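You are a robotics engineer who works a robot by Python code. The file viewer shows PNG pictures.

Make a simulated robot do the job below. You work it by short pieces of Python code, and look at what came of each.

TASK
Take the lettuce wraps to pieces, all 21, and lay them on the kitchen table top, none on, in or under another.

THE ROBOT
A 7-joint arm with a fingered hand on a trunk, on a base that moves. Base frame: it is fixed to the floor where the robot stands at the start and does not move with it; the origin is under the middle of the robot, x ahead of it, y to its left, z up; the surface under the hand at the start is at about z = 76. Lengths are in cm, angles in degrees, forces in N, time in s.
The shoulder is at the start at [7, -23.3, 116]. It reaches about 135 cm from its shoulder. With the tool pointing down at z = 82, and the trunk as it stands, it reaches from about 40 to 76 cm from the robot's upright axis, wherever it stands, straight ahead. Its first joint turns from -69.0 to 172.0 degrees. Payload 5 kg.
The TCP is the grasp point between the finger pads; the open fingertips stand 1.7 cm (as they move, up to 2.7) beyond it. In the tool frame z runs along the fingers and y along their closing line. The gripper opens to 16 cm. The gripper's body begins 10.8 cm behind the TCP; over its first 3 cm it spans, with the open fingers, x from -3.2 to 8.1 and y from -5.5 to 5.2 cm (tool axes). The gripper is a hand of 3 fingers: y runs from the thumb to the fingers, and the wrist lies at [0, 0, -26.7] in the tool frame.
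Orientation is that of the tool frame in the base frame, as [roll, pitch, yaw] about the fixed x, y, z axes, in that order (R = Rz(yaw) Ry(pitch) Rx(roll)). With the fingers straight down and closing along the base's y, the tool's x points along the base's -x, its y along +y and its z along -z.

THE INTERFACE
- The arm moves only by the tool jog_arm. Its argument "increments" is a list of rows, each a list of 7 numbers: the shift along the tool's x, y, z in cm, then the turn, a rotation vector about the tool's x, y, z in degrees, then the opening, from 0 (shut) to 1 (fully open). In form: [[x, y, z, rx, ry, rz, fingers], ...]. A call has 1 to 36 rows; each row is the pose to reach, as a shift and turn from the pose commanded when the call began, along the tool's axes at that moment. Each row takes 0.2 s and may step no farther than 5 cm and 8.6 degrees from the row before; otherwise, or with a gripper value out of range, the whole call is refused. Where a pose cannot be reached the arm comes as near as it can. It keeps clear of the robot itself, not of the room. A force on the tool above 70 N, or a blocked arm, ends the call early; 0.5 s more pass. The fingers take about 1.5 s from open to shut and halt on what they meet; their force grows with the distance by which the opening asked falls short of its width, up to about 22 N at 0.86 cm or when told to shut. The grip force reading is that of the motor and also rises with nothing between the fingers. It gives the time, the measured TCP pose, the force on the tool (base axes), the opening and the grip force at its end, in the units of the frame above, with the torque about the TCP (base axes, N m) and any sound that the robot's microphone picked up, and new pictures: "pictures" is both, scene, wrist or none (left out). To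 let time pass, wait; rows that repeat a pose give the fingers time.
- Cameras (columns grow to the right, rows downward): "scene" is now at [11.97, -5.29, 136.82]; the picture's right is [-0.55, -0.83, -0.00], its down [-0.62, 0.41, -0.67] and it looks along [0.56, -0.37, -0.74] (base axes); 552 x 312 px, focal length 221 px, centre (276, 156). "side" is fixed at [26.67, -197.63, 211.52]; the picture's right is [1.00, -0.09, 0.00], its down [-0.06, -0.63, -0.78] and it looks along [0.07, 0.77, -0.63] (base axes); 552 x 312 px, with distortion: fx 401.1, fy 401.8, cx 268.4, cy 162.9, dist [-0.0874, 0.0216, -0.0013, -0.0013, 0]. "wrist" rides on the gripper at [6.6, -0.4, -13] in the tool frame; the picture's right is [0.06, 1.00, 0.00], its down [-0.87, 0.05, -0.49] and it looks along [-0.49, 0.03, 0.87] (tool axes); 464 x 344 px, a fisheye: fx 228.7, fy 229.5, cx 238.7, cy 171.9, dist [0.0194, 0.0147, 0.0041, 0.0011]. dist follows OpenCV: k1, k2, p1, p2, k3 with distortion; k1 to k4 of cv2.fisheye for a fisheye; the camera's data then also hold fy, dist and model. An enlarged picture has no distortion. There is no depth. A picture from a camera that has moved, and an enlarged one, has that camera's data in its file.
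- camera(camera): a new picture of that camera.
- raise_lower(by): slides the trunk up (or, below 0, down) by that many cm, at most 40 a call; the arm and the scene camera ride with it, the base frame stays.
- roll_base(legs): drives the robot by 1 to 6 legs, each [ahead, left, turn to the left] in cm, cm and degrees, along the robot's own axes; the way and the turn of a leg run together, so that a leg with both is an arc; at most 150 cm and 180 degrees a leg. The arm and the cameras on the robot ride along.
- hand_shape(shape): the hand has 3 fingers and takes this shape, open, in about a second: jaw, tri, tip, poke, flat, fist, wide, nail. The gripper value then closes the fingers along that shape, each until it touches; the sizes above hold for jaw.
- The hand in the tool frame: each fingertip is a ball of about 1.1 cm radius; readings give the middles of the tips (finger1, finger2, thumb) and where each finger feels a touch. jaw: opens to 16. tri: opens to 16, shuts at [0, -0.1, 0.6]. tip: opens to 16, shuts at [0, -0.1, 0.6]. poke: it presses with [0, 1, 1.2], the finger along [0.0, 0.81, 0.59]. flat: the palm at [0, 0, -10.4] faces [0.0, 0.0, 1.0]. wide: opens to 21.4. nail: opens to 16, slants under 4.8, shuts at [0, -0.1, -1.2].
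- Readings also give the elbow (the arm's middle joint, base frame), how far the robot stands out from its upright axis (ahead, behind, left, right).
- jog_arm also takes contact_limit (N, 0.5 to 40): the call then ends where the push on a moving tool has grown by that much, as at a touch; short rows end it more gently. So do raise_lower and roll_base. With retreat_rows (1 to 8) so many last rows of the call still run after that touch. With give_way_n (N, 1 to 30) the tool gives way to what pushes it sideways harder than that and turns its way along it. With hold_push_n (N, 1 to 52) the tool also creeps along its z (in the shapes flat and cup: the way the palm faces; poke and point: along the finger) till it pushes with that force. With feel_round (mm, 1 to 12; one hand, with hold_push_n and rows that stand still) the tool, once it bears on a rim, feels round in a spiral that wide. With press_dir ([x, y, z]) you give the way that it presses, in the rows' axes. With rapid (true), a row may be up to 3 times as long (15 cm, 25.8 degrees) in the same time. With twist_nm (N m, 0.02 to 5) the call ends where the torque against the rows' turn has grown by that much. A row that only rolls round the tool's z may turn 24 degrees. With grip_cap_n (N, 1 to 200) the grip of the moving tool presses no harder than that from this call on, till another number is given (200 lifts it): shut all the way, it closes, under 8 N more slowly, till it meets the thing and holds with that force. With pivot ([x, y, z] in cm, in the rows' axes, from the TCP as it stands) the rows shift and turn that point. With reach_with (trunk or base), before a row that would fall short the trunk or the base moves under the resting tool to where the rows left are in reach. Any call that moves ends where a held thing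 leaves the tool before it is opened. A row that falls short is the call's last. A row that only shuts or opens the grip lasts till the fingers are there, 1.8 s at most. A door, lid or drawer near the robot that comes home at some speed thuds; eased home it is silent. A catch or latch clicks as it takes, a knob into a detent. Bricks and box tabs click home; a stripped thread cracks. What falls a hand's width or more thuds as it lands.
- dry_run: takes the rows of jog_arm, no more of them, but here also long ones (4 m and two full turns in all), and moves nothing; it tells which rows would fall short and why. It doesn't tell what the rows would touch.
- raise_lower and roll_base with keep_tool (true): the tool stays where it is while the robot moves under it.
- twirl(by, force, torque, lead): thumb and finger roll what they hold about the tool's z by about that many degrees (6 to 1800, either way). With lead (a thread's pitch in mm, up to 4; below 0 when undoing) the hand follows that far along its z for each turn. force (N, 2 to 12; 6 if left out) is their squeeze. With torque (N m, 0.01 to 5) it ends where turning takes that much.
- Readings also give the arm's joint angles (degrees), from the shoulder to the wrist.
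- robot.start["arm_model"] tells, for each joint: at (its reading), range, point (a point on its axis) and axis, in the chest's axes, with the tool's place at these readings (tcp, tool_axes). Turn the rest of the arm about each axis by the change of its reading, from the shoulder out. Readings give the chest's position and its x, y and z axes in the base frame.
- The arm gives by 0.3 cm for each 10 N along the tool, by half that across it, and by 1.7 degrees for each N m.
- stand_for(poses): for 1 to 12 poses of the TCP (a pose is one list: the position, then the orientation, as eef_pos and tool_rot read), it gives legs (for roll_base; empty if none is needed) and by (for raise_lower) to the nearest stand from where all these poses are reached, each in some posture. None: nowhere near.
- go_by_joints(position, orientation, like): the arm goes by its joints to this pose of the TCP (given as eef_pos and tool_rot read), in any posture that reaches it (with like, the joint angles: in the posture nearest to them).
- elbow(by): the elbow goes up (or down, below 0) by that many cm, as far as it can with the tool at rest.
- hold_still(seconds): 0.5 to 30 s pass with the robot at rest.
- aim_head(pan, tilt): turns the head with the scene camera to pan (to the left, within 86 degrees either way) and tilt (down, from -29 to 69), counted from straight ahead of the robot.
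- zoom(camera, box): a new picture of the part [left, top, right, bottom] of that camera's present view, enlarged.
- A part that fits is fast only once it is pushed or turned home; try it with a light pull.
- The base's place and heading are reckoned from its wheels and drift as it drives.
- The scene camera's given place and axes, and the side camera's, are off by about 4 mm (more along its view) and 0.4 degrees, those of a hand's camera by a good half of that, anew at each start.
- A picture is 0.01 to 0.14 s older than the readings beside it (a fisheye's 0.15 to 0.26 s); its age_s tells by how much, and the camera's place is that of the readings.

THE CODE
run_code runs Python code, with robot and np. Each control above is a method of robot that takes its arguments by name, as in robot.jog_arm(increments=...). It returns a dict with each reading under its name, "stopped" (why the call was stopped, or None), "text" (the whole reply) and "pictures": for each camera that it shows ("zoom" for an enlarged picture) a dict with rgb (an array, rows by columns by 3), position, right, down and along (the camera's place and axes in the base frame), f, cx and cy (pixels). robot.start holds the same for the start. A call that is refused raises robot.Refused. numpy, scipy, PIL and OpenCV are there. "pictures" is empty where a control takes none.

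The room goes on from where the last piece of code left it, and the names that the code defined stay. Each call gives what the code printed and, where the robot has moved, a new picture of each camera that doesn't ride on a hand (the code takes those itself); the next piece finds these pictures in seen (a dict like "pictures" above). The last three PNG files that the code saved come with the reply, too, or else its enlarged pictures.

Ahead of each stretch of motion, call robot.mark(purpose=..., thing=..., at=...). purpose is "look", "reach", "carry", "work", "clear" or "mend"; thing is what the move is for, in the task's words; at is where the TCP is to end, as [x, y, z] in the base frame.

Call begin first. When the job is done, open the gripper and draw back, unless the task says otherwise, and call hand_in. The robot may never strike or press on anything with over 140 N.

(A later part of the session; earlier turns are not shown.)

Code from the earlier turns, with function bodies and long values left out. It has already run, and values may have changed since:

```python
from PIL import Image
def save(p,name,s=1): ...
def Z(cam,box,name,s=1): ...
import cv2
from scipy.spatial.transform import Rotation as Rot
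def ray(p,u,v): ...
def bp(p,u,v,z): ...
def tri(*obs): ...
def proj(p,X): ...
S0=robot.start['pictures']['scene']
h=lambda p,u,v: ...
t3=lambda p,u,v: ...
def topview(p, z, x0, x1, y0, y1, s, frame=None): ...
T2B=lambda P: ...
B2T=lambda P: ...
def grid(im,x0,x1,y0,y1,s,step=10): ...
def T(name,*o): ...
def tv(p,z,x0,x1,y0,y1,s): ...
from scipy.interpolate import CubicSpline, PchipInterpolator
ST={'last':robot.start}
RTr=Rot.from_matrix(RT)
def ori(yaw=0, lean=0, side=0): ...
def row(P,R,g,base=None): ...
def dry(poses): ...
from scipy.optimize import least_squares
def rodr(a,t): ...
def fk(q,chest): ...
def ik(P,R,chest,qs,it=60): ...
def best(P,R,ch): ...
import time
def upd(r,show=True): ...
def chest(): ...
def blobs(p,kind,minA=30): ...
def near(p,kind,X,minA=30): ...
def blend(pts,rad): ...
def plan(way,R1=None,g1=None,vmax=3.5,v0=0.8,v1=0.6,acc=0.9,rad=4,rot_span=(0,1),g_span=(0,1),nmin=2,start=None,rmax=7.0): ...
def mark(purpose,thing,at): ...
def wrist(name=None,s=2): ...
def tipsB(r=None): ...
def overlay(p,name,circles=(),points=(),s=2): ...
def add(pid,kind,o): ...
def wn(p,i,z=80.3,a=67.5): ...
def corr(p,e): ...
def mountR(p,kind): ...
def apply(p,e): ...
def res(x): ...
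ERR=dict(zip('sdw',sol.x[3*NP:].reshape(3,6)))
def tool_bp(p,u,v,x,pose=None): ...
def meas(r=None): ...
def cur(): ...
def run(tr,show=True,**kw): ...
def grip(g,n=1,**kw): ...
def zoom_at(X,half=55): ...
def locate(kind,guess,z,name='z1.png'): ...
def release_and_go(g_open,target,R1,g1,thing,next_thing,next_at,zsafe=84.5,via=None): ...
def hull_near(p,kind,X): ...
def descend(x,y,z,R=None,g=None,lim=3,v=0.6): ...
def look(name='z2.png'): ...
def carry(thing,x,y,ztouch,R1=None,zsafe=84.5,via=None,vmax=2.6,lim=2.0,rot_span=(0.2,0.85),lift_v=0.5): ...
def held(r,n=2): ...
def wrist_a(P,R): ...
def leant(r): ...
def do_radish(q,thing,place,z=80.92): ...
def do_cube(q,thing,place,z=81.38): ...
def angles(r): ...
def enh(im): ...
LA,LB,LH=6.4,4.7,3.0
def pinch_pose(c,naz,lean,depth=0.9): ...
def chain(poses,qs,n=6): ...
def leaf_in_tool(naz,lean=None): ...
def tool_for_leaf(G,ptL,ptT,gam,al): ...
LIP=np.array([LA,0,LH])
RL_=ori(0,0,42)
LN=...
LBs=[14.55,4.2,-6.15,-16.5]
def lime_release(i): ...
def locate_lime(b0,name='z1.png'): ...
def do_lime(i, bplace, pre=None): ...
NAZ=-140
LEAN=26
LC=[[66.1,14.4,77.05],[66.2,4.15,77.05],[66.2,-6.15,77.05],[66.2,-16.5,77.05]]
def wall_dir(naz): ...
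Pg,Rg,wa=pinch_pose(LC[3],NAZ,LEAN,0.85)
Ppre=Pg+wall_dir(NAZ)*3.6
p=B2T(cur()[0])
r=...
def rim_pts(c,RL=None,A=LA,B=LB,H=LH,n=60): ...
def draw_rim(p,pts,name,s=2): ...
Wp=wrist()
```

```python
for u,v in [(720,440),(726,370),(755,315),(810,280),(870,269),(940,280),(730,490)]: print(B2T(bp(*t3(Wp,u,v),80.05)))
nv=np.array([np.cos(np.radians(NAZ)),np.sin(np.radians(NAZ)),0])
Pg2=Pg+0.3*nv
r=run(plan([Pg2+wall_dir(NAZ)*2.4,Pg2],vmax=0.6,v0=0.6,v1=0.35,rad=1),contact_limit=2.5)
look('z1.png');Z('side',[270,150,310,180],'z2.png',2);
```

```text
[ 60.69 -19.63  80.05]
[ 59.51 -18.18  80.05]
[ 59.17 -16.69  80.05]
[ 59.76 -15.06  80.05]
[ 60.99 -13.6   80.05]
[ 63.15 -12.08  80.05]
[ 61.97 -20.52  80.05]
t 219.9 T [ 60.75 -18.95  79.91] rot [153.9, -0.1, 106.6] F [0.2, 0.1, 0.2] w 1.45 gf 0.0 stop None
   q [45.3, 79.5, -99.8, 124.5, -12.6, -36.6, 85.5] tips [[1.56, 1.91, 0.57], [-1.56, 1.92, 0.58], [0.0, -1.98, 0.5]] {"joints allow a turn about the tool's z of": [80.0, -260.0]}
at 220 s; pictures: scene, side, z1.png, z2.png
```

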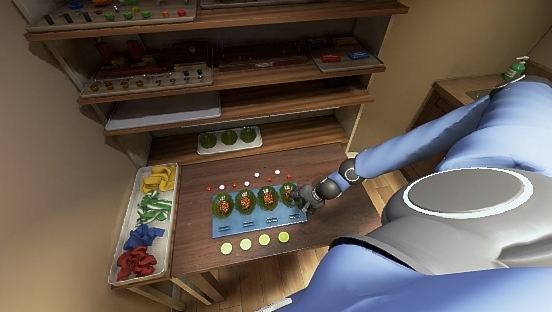

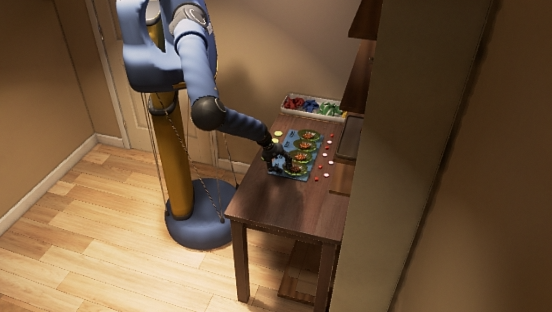

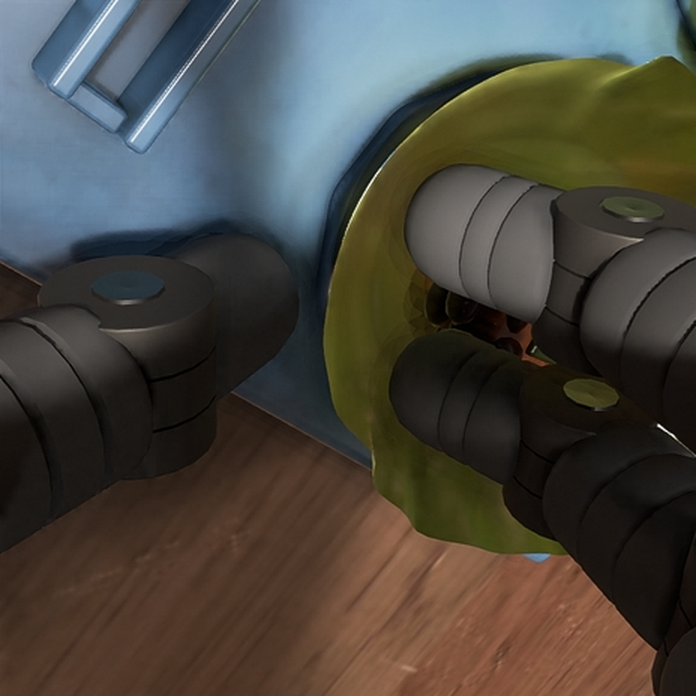

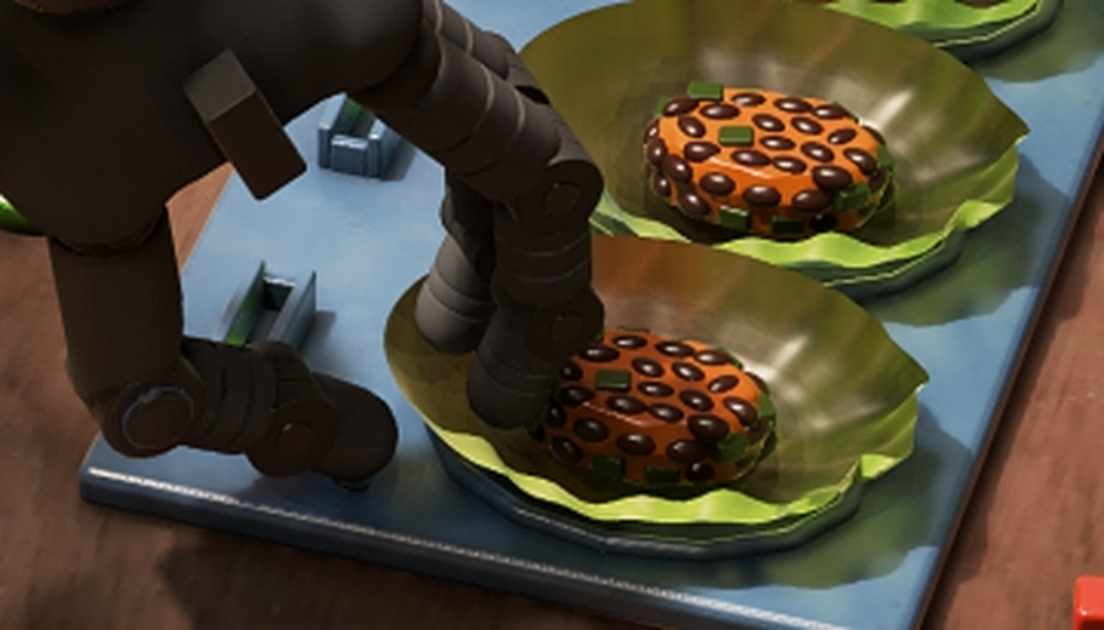

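```python
r=grip(0,n=3,grip_cap_n=12);angles(r)
look('z1.png');Z('side',[270,150,310,180],'z2.png',2);
```

```text
t 221.2 T [ 60.73 -18.91  79.94] rot [153.8, -0.1, 106.6] F [0.1, -0.2, 0.7] w 0.2 gf 12.0 stop None
   q [45.3, 79.6, -99.8, 124.5, -12.5, -36.6, 85.5] tips [[1.53, 1.32, 0.62], [-1.49, 1.17, 0.71], [-0.02, -1.2, 0.52]] {'mean force': [0.05, -0.24, 0.34], 'touch': [[1.68, 0.5, 0.72], [-1.72, 0.53, 0.63], [-0.14, -0.28, 0.41]], "joints allow a turn about the tool's z of": [80.0, -260.0]}
contact angles [7, -7, -7]
at 221 s; pictures: scene, side, z1.png, z2.png
```

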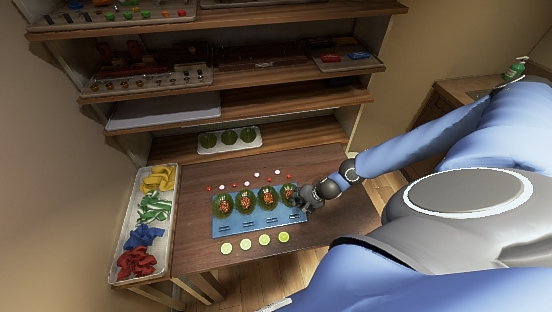

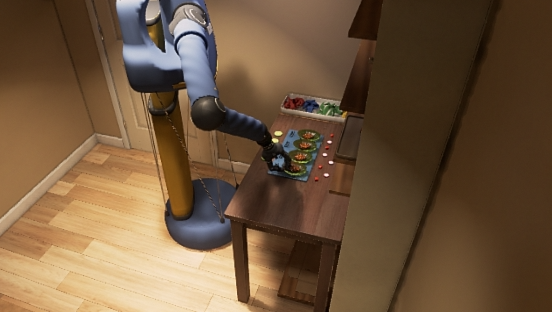

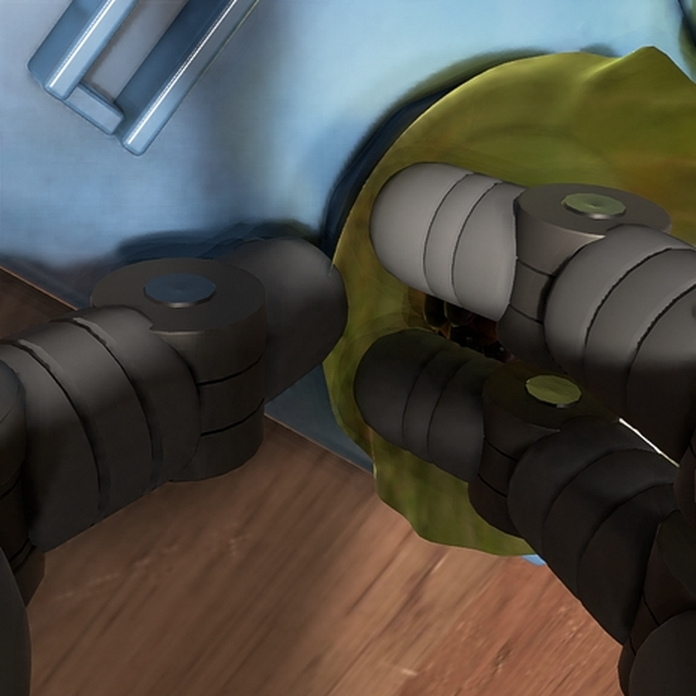

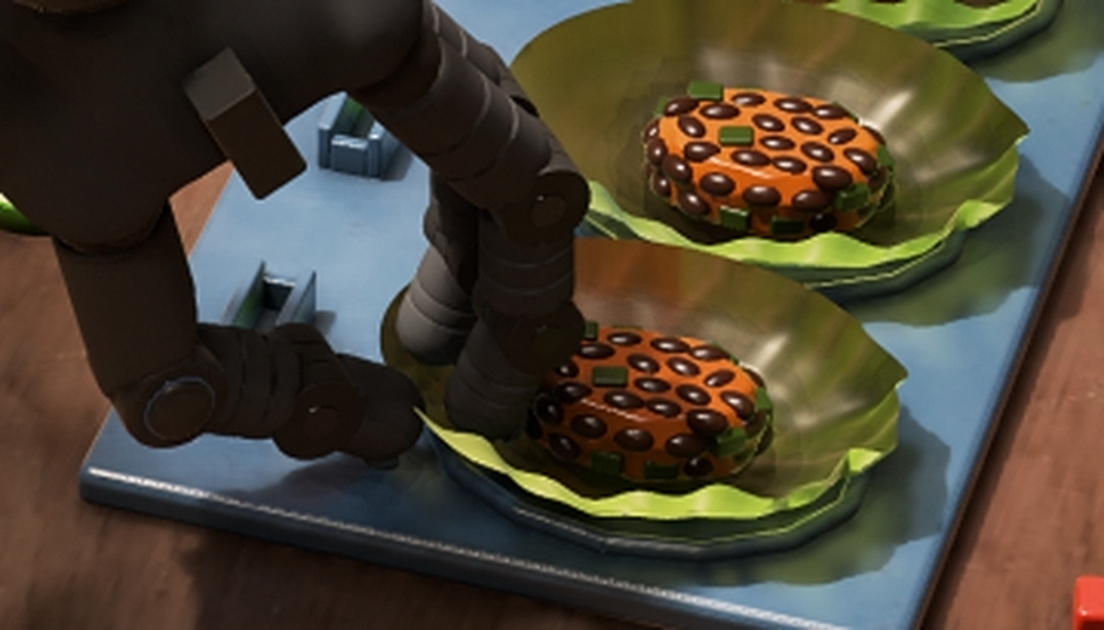

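```python
Pgr,Rgr=meas();G4=(B2T(Pgr)-np.array([65.9,-16.45,77.05]),RTr.inv()*Rgr);print(G4[0])
mark('carry','lettuce leaf and filling of the right wrap',[59,-41,88])
p=B2T(cur()[0])
r=run(plan([p+[0,-0.3,5]],vmax=1.2,v0=0.3,v1=1.0,acc=0.3));angles(r)
time.sleep(0.3)
def leaf_pose(G):
    P,R=meas();RL=(RTr.inv()*R)*G[1].inv();return B2T(P)-RL.apply(G[0]),RL
def show_leaf(G):
    c,RL=leaf_pose(G);X=T2B(c+RL.apply([0,0,2]));out={}
    for cam,k,hw,nm in (('side','d',22,'z1.png'),('scene','s',28,'z2.png')):
        full=robot.camera(camera=cam)['pictures'][cam];u=proj(full,X)[0]
        z=robot.zoom(camera=cam,box=[int(u[0]-hw),int(u[1]-hw*0.62),int(u[0]+hw),int(u[1]+hw*0.62)])['pictures']['zoom'];z=apply(z,ERR[k]);out[cam]=z
        draw_rim(z,rim_pts(c,RL,6.5,4.85),nm)
    w=wrist();out['wrist']=w;draw_rim(w,rim_pts(c,RL,6.5,4.85),'z3.png');return out
V=show_leaf(G4)
```

```text
[-5.17 -2.46  2.89]
t 222.9 T [ 60.64 -19.25  84.96] rot [153.9, -0.1, 106.6] F [0.3, -0.1, -0.5] w 0.22 gf 12.2 stop None
   q [47.5, 83.1, -97.0, 129.0, -19.0, -36.7, 89.3] tips [[1.53, 1.32, 0.62], [-1.49, 1.17, 0.71], [-0.12, -1.11, 0.4]] {'touch': [[1.68, 0.51, 0.55], [-1.79, 0.48, 0.52], [-0.27, -0.25, 0.48]], "joints allow a turn about the tool's z of": [80.0, -260.0]}
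contact angles [-5, -14, 5]
at 223 s; pictures: scene, side, z1.png, z2.png, z3.png
```

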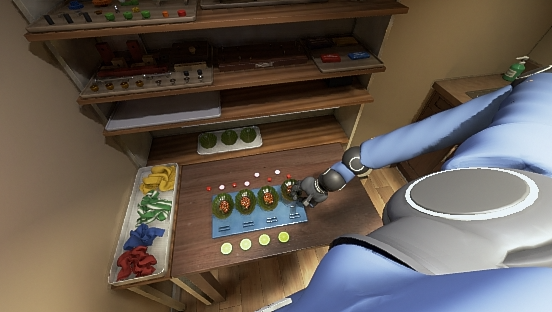

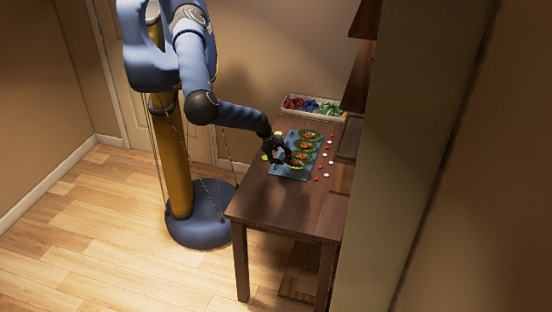

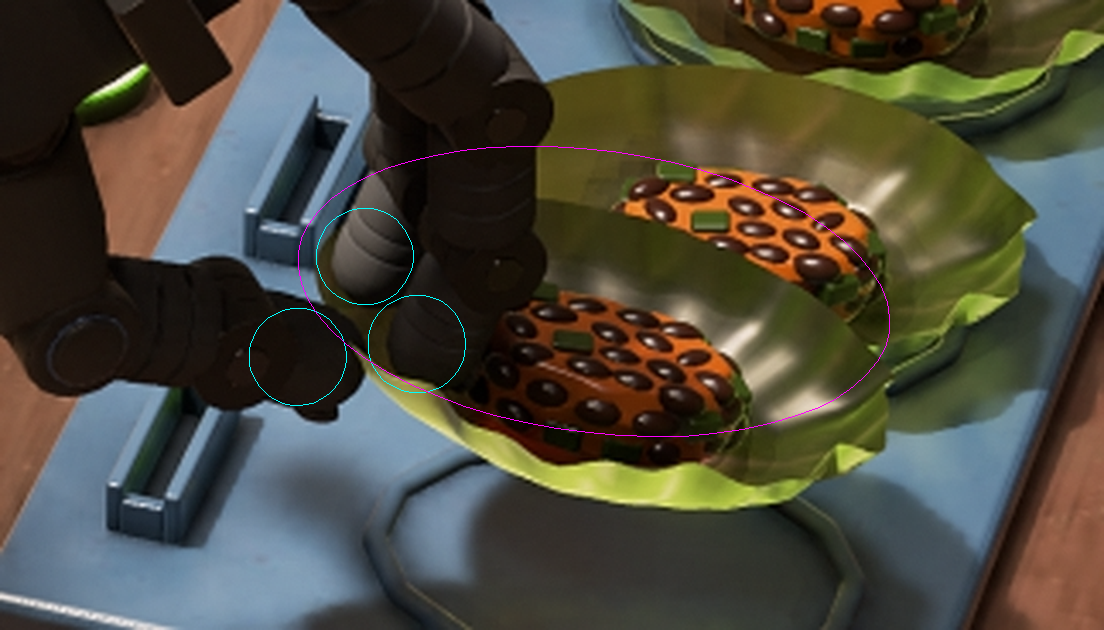

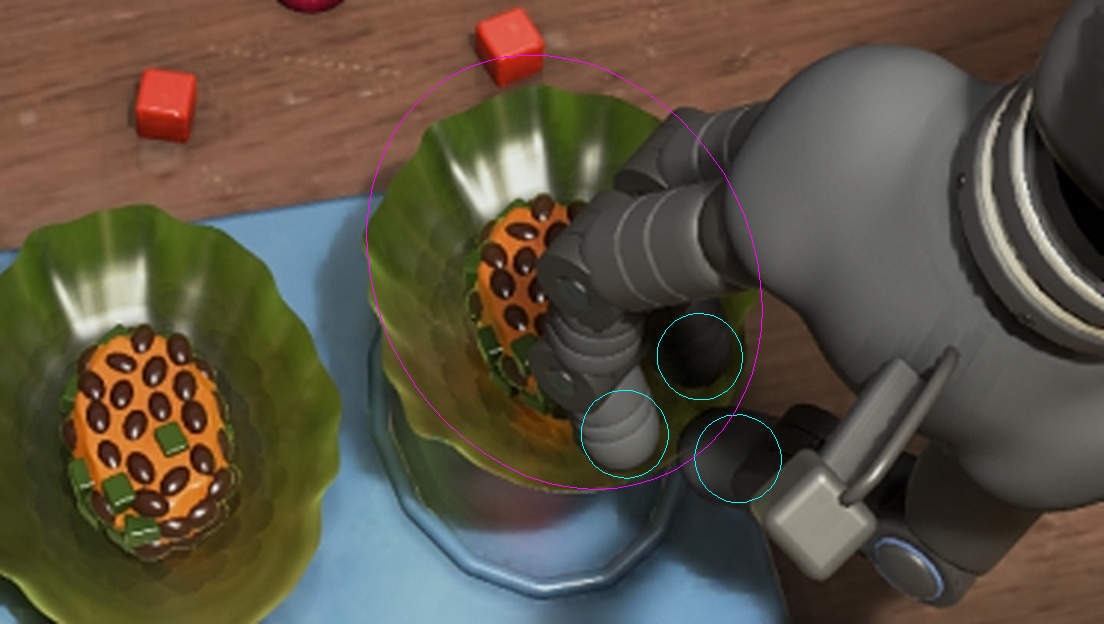

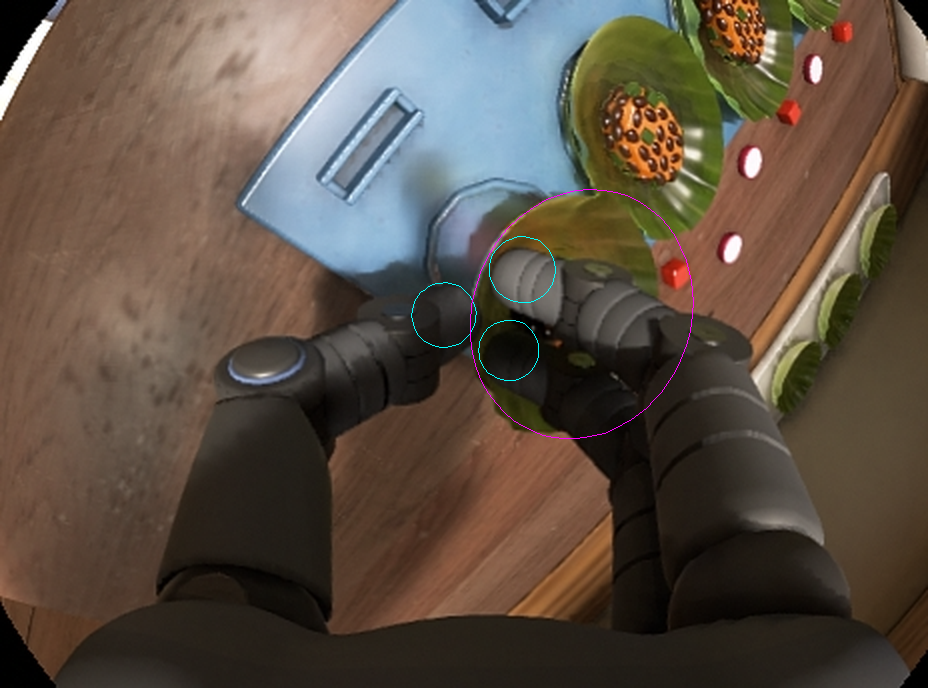

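```python
def fit_leaf(G,V,pts):
    c0,RL0=leaf_pose(G);P,R=meas();piv=B2T(P+R.apply([0,0,0.55]))
    def model(x):
        dR=Rot.from_rotvec(x[:3],degrees=True);return piv+dR.apply(c0-piv)+x[3:6],dR*RL0
    def res(x):
        c,RL=model(x);out=[]
        for k,(cam,uv) in enumerate(pts.items()):
            p=V[cam];cv=proj(p,T2B(rim_pts(c,RL,6.55,4.85,n=400)+x[6+3*k:9+3*k]))*2+.5
            sc=np.linalg.norm(T2B(c)-p['position'])/p['f']/2
            out+=[np.min(np.linalg.norm(cv-np.array(q_),axis=1))*sc/0.15 for q_ in uv]
            out+=list(x[6+3*k:9+3*k]/(0.12 if cam=='wrist' else 0.3))
        return np.r_[out,x[3:6]/0.25,x[:3]/12]
    s=least_squares(res,np.zeros(6+3*len(pts)),diff_step=None,x_scale=[10]*3+[1]*(3+3*len(pts)),jac='3-point');c,RL=model(s.x);print(s.x,np.sqrt(np.mean(s.fun**2)))
    return (RL.inv().apply(B2T(P)-c),RL.inv()*(RTr.inv()*R))
Gf=fit_leaf(G4,V,dict(side=[(560,200),(660,217),(760,265),(840,320),(880,365),(420,392),(520,455),(600,475),(690,465),(780,480),(850,445),(320,270)],
  scene=[(540,87),(430,135),(372,225),(385,345),(415,425),(480,468),(560,490),(625,95),(757,300)],
  wrist=[(520,212),(560,195),(605,192),(645,238),(660,285),(476,300),(497,400),(520,428)]))
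c,RL=leaf_pose(Gf);print(c,RL.as_euler('xyz',degrees=True),Gf[0],Gf[1].apply([0,0,-1]))
V=show_leaf(Gf)
for gam in (-50,-40,-30):
  for sp in ((74,-40),(52,-40)):
    poses=[(B2T(meas()[0]),meas()[1]),tool_for_leaf(Gf,LIP,[*sp,79],gam,35),tool_for_leaf(Gf,LIP,[*sp,76.6],gam,70),tool_for_leaf(Gf,LIP,[*sp,76.6],gam,95)]
    o=chain(poses,ST['last']['joint angles'],5)
    print(sp,gam,'|',[x[1] for x in o],o[-1],np.round(poses[-1][0]),np.round((RTr.inv()*poses[-1][1]).apply([0,0,-1]),2),dry(poses[1:]).split('\n')[0])
```

```text
[-6.76  6.   -4.55  0.06  0.15 -0.22  0.02  0.04 -0.02 -0.05  0.18 -0.06  0.02  0.   -0.04] 0.7991197886730335
[ 65.72 -17.37  81.1 ] [-7.08  5.78 -4.92] [-5.27 -2.71  3.04] [-0.4  -0.42  0.82]
(74, -40) -50 | [16, 18, 29, 25] (array([ 44.,  74., -89.,  58., -59.,  82., 119.]), 25, np.float64(0.0), array([ 80., -65., 106.]), array([ 49., -62., 134.])) [ 73. -43.  88.] [ 0.23 -0.92  0.33] every row is in reach
(52, -40) -50 | [16, 12, 17, 14] (array([  39.,   91., -109.,   90.,    5.,   69.,  158.]), 14, np.float64(0.0), array([ 53., -68., 106.]), array([ 38., -70., 145.])) [ 51. -43.  88.] [ 0.23 -0.92  0.33] every row is in reach
(74, -40) -40 | [16, 18, 37, 21] (array([  67.,   68., -126.,   55.,  -45.,   92.,  123.]), 21, np.float64(0.0), array([ 83., -62., 106.]), array([ 55., -57., 137.])) [ 73. -43.  88.] [ 0.38 -0.86  0.33] every row is in reach
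(52, -40) -40 | [16, 13, 19, 38] (array([ 15.,  87., -73.,  86., -38.,  72., 125.]), 38, np.float64(0.0), array([ 62., -65., 106.]), array([ 40., -69., 142.])) [ 51. -43.  88.] [ 0.38 -0.86  0.33] every row is in reach
(74, -40) -30 | [16, 19, 20, 6] (array([  74.,   65., -141.,   54.,  -16.,   96.,  142.]), 6, np.float64(0.0), array([ 84., -61., 105.]), array([ 58., -55., 138.])) [ 74. -43.  88.] [ 0.53 -0.78  0.33] every row is in reach
(52, -40) -30 | [16, 14, 21, 16] (array([  48.,   81., -103.,   78.,  -68.,   71.,   98.]), 16, np.float64(0.0), array([ 70., -61., 105.]), array([ 45., -66., 139.])) [ 52. -43.  88.] [ 0.53 -0.78  0.33] every row is in reach
at 223 s; pictures: scene, side, z1.png, z2.png, z3.png
```

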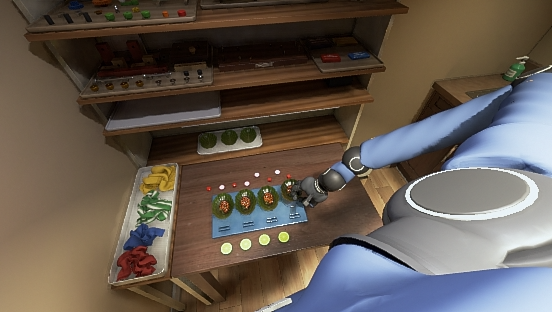

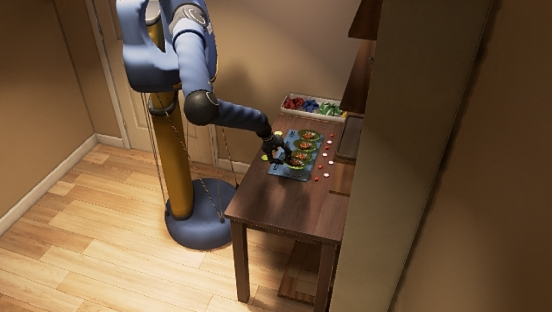

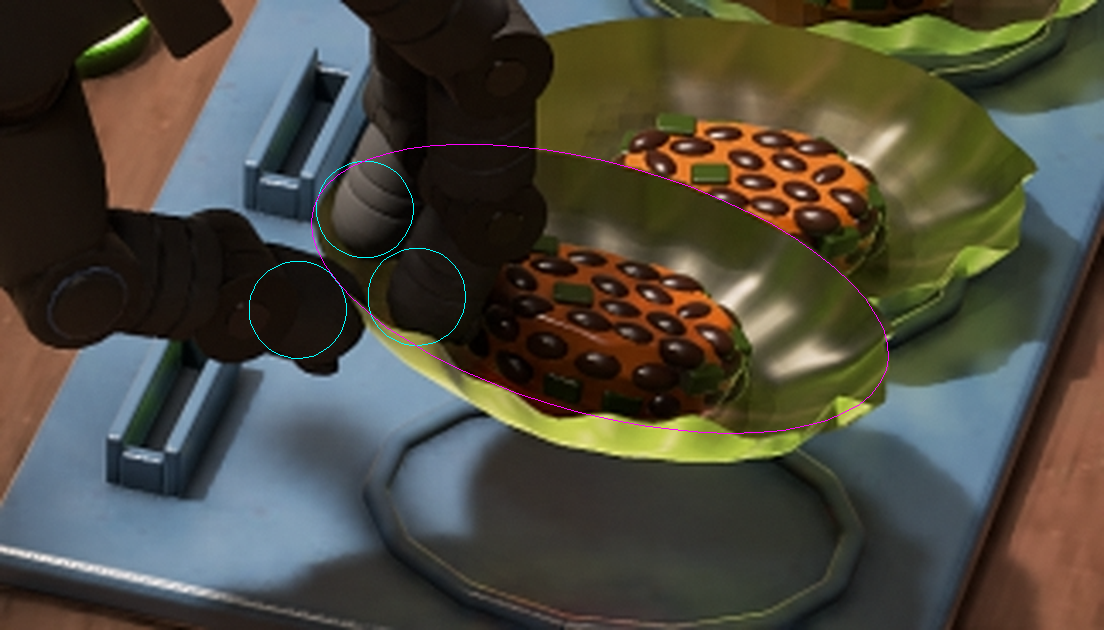

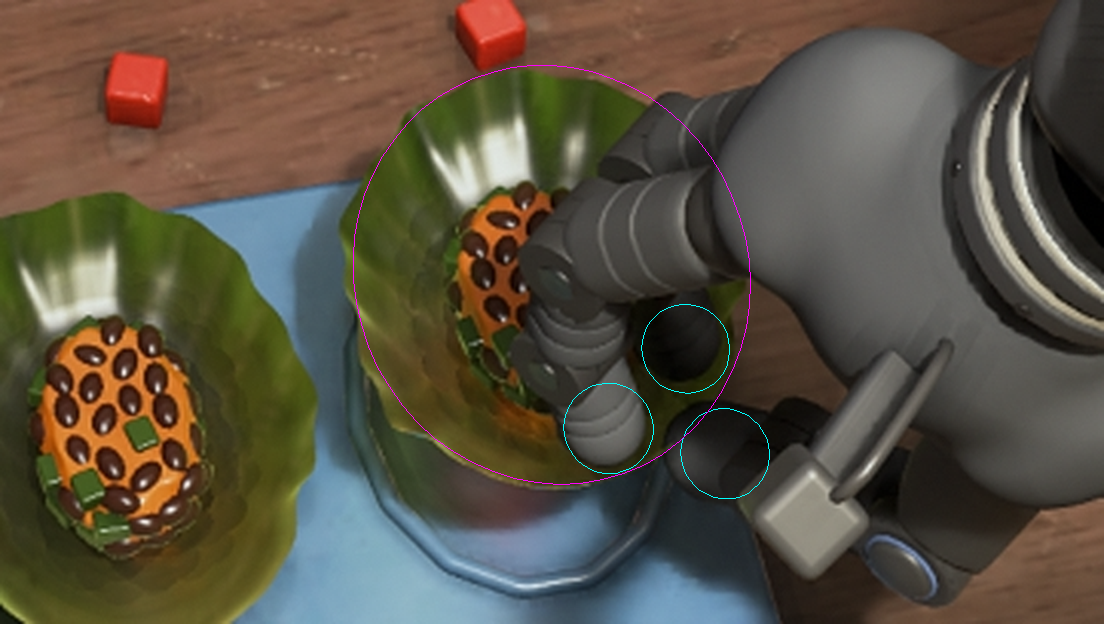

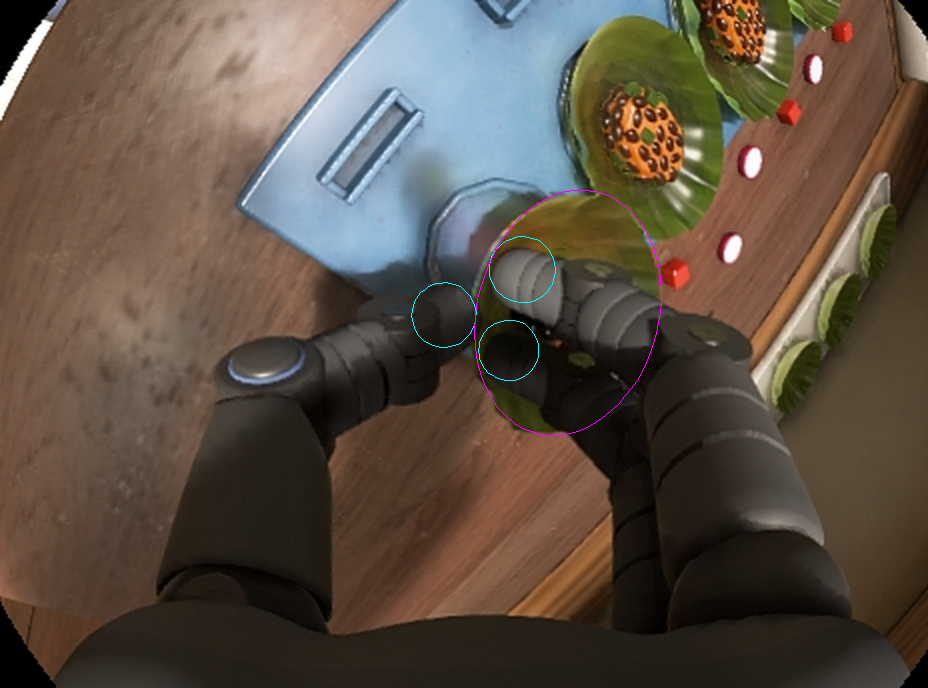

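```python
print('counter corner',B2T(bp(*t3(S0,1397,88),90)),B2T(bp(*t3(S0,1225,428),0)))
def leaf_cloud():
    t=np.linspace(0,2*np.pi,36,endpoint=False)
    return np.vstack([np.stack([s*6.55*np.cos(t),s*4.85*np.sin(t),np.full(36,z)],1) for s,z in ((1,3.0),(0.84,1.4),(0.64,0))])
CL=leaf_cloud()
def leaf_traj(G,keys,vmax=3.0,rmax=6.0,v0=0.6,v1=0.5,g=0,ref=LIP,start=None,rad=3):
    """keys: list of (ref point in table frame, leaf rotation). smooth path through them from the present leaf pose"""
    P,R=start or cur();RL=(RTr.inv()*R)*G[1].inv();c=B2T(P)-RL.apply(G[0])
    ps=[c+RL.apply(ref)]+[np.array(k[0],float) for k in keys];Rs=[RL]+[k[1] for k in keys]
    seg=[max(np.linalg.norm(b-a)/vmax,np.degrees((Ra.inv()*Rb).magnitude())/rmax,0.5) for a,b,Ra,Rb in zip(ps,ps[1:],Rs,Rs[1:])]
    tk=np.r_[0,np.cumsum(seg)];Rm=Rs[len(Rs)//2]
    fp=PchipInterpolator(tk,np.array(ps));fr=PchipInterpolator(tk,np.array([(Q*Rm.inv()).as_rotvec() for Q in Rs]))
    def at(t):
        Q=Rot.from_rotvec(fr(t))*Rm;cc=fp(t)-Q.apply(ref);return T2B(cc+Q.apply(G[0])),RTr*Q*G[1],cc,Q
    tt=np.linspace(0,tk[-1],200);S=[at(t) for t in tt]
    d=np.array([max(np.linalg.norm(b[0]-a[0]),np.linalg.norm(fp(t1)-fp(t0)),np.degrees((a[1].inv()*b[1]).magnitude())*vmax/rmax) for a,b,t0,t1 in zip(S,S[1:],tt,tt[1:])])
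    s=np.r_[0,np.cumsum(d)];v=np.minimum(vmax,np.minimum(np.sqrt(v0**2+1.2*s),np.sqrt(v1**2+1.0*(s[-1]-s))))
    T_=np.r_[0,np.cumsum(d/v[1:])];n=int(np.ceil(T_[-1]))
    out=[];info=[]
    for k in range(1,n+1):
        P_,R_,cc,Q=at(np.interp(T_[-1]*k/n,T_,tt));out.append((P_,R_,g));W=cc+Q.apply(CL);info.append(W)
    return out,info
def RLf(gam,al): return Rot.from_euler('z',gam,degrees=True)*Rot.from_euler('y',al,degrees=True)
def dry_tr(tr):
    base=cur();return robot.dry_run(increments=[row(P,R,g,base) for P,R,g in tr])['text'].split('\n')[0]
def report(tr,info):
    print(len(tr),'rows',dry_tr(tr))
    print('lowest',[round(W[:,2].min(),1) for W in info]);print('leftmost b',[round(W[:,1].max(),1) for W in info])
sp=np.array([70,-39.0]);GAM=-50
tr,info=leaf_traj(Gf,[([71.5,-28,84],RLf(-18,15)),([*sp,79.2],RLf(GAM,40)),([*sp,76.9],RLf(GAM,64))]);report(tr,info)
mark('carry','filling of the right wrap, in its leaf',B2T(tr[-1][0]))
r=run(tr);time.sleep(0.3);V=show_leaf(Gf)
```

```text
counter corner [ 132.07 -133.55   90.  ] [ 128.85 -138.33    0.  ]
19 rows every row is in reach
lowest [np.float64(80.6), np.float64(80.9), np.float64(81.2), np.float64(81.4), np.float64(81.6), np.float64(81.7), np.float64(81.4), np.float64(81.0), np.float64(80.5), np.float64(79.9), np.float64(79.2), np.float64(78.6), np.float64(78.1), np.float64(77.8), np.float64(77.5), np.float64(77.3), np.float64(77.0), np.float64(76.9), np.float64(76.8)]
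leftmost b [np.float64(-13.1), np.float64(-14.4), np.float64(-16.2), np.float64(-18.4), np.float64(-20.7), np.float64(-22.4), np.float64(-23.9), np.float64(-25.3), np.float64(-26.6), np.float64(-27.8), np.float64(-29.0), np.float64(-30.0), np.float64(-30.5), np.float64(-31.0), np.float64(-31.5), np.float64(-31.8), np.float64(-32.0), np.float64(-32.2), np.float64(-32.4)]
t 227.0 T [ 64.66 -36.78  87.15] rot [-159.0, -40.2, 38.9] F [-0.5, -0.4, 0.2] w 0.21 gf 12.4 stop None
   q [45.6, 93.8, -94.1, 101.8, -20.8, 33.2, 143.6] tips [[1.53, 1.32, 0.62], [-1.49, 1.17, 0.71], [0.03, -1.14, 0.5]] {'touch': [[1.66, 0.5, 0.6], [-1.8, 0.51, 0.51], [-0.2, -0.15, 0.45]], "joints allow a turn about the tool's z of": [30.0, -310.0]}
at 227 s; pictures: scene, side, z1.png, z2.png, z3.png
```

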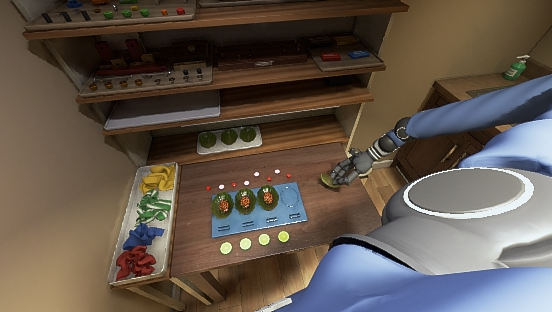

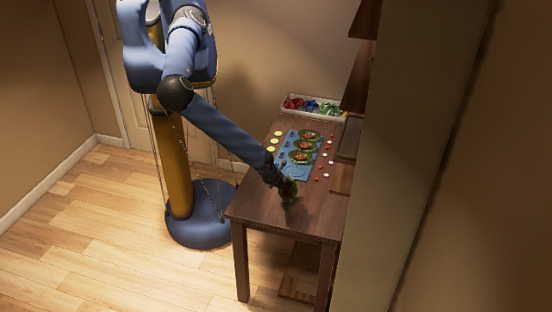

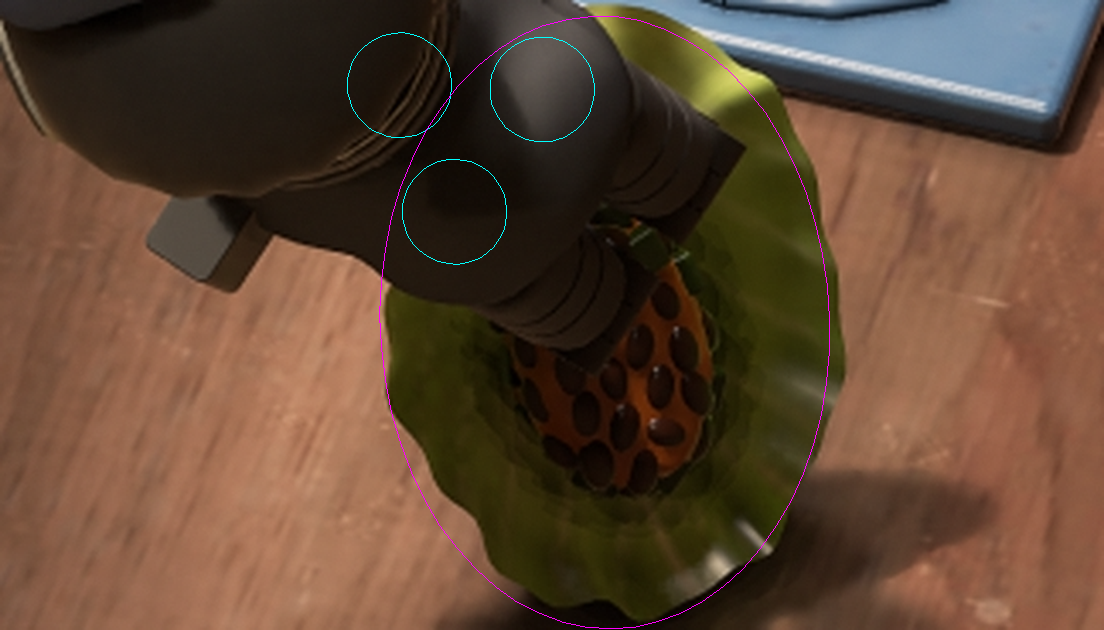

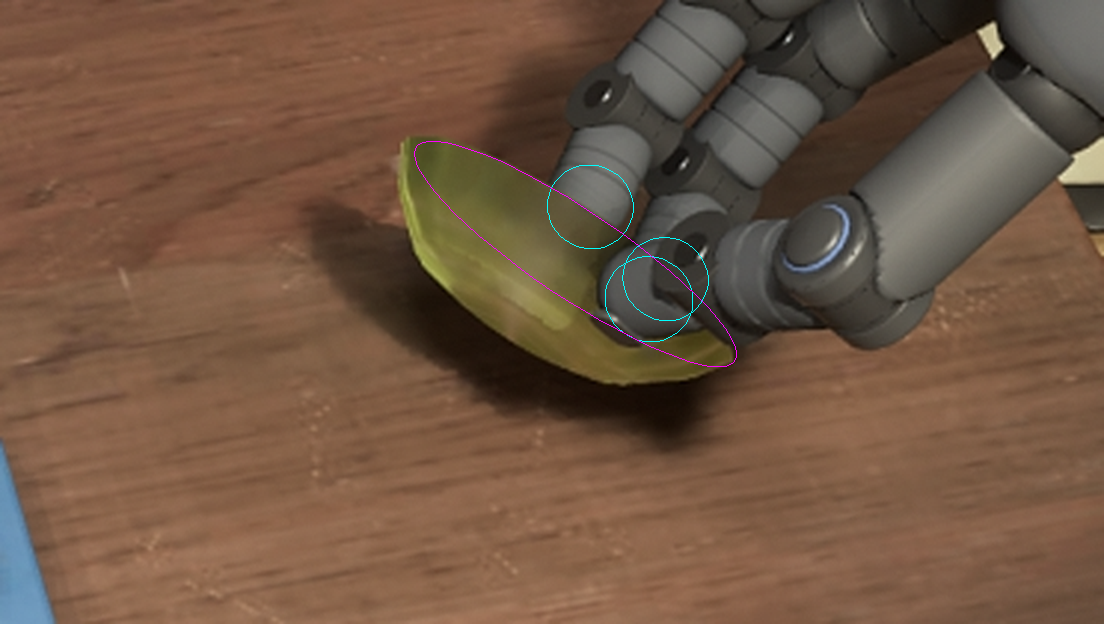

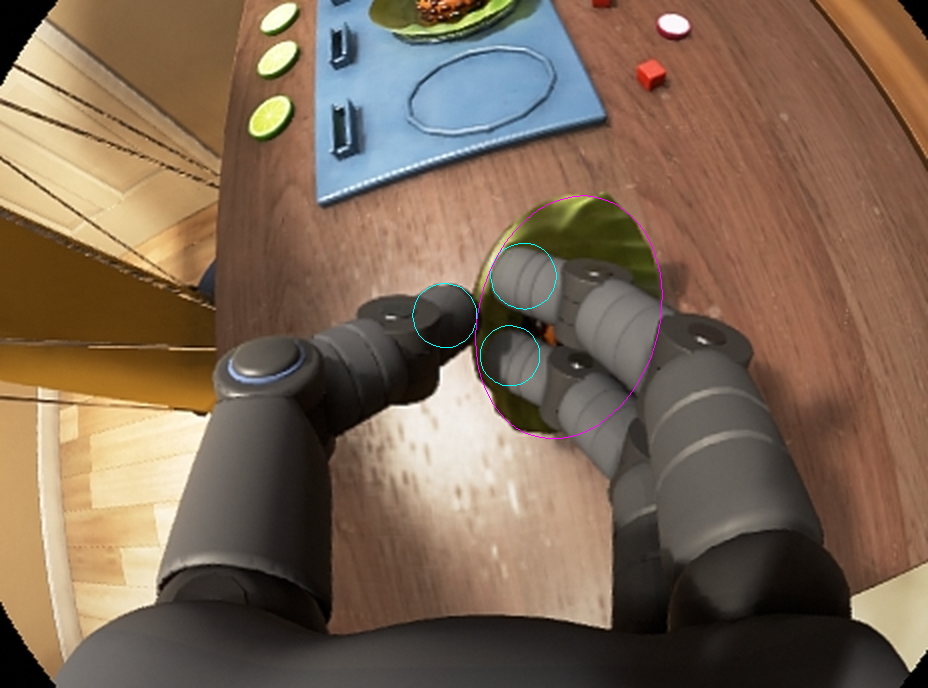

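```python
mark('work','filling of the right wrap, slid out of its leaf',B2T(tool_for_leaf(Gf,LIP,[*sp,76.6],GAM,80)[0]))
tr,info=leaf_traj(Gf,[([*sp,76.6],RLf(GAM,79))],vmax=1.0,rmax=2.2,v0=0.5,v1=0.4);report(tr,info)
r=run(tr);time.sleep(0.5);V=show_leaf(Gf)
```

```text
8 rows every row is in reach
lowest [np.float64(76.7), np.float64(76.6), np.float64(76.6), np.float64(76.6), np.float64(76.5), np.float64(76.5), np.float64(76.5), np.float64(76.5)]
leftmost b [np.float64(-32.5), np.float64(-32.7), np.float64(-32.8), np.float64(-33.0), np.float64(-33.2), np.float64(-33.4), np.float64(-33.6), np.float64(-33.7)]
t 229.1 T [ 66.62 -39.08  88.01] rot [-139.6, -43.9, 26.0] F [-1.1, 0.4, 0.1] w 0.23 gf 12.3 stop None
   q [44.6, 89.6, -94.2, 89.5, -21.2, 54.2, 146.9] tips [[1.5, 1.23, 0.61], [-1.49, 1.17, 0.71], [0.03, -1.14, 0.5]] {'touch': [[1.73, 0.4, 0.61], [-1.84, 0.5, 0.48], [-0.16, -0.16, 0.43]], "joints allow a turn about the tool's z of": [20.0, -320.0]}
at 229 s; pictures: scene, side, z1.png, z2.png, z3.png
```

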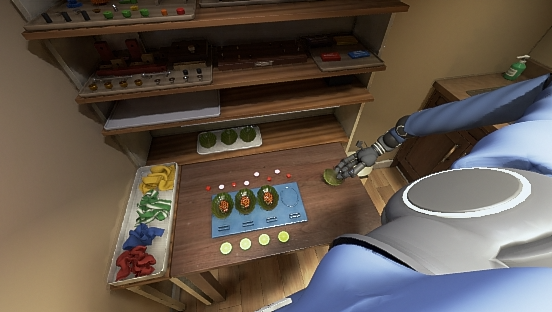

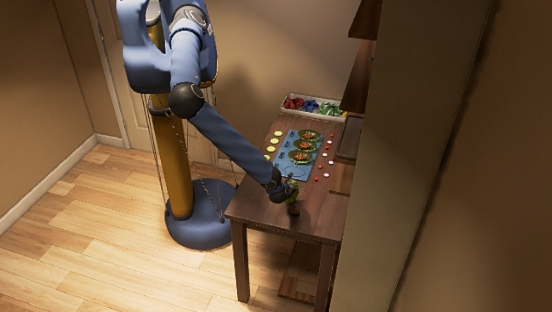

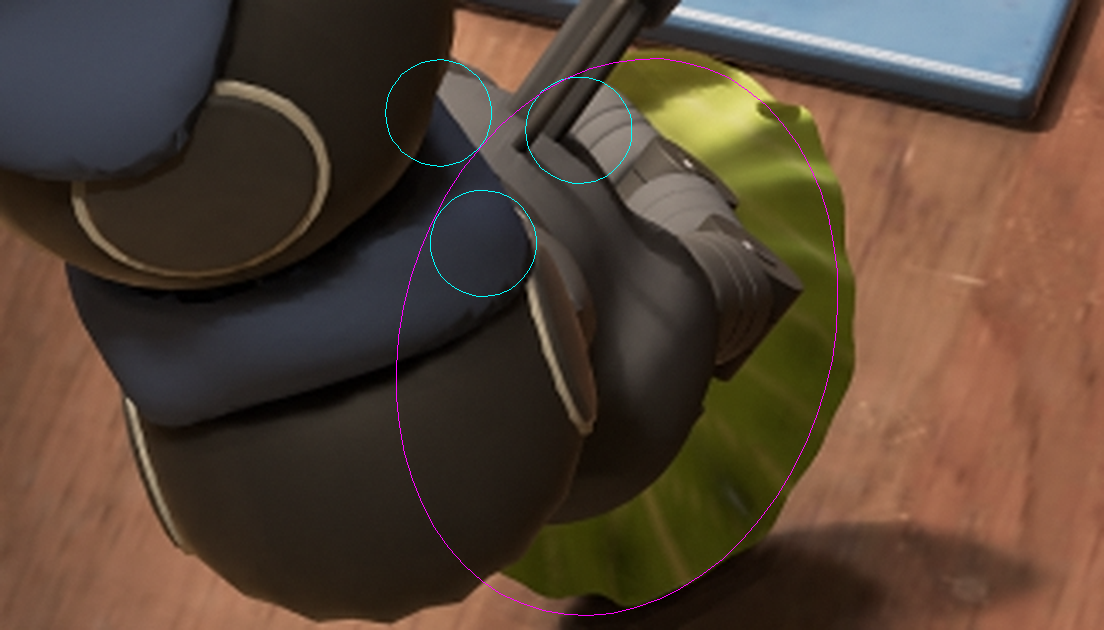

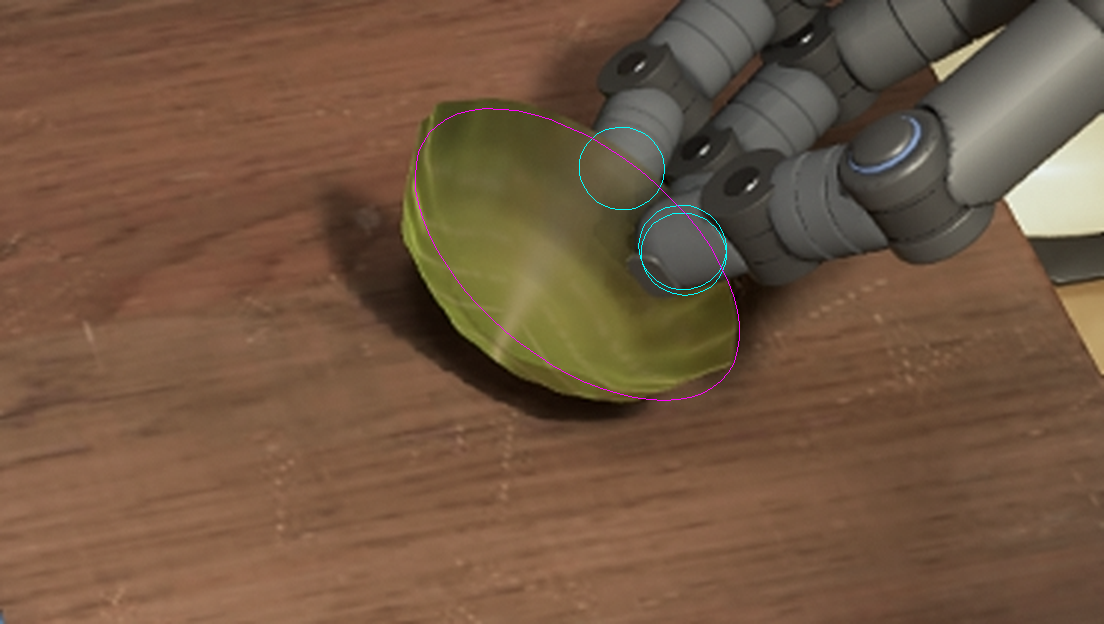

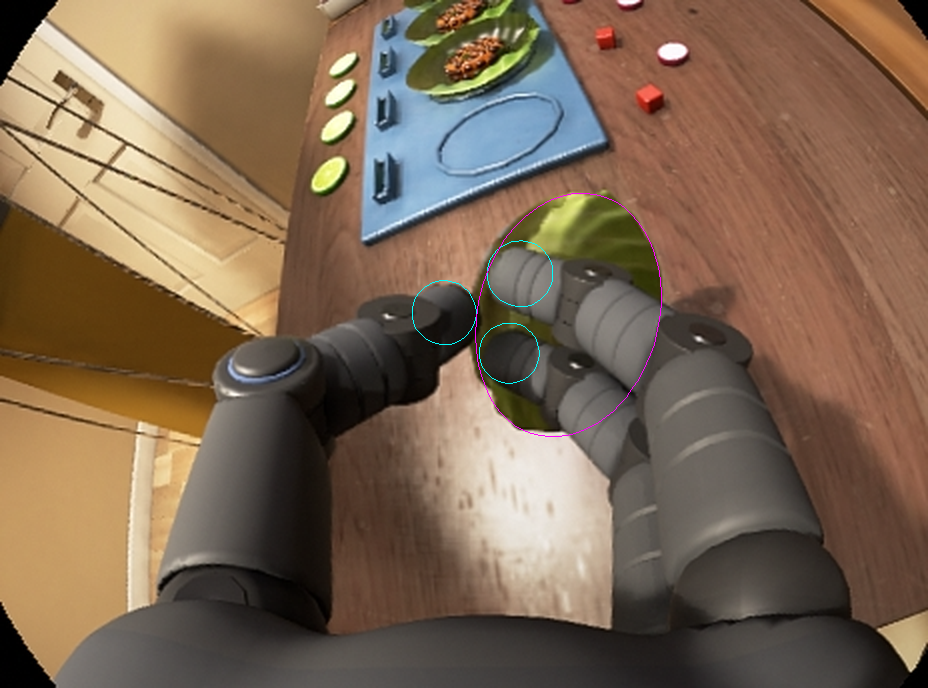

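```python
zz=Z('side',[268,190,322,226],'z1.png',2);Z('wrist',[230,100,400,270],'z2.png',2);Z('scene',[305,155,375,200],'z3.png',2);
```

```text
at 229 s; pictures: z1.png, z2.png, z3.png
```

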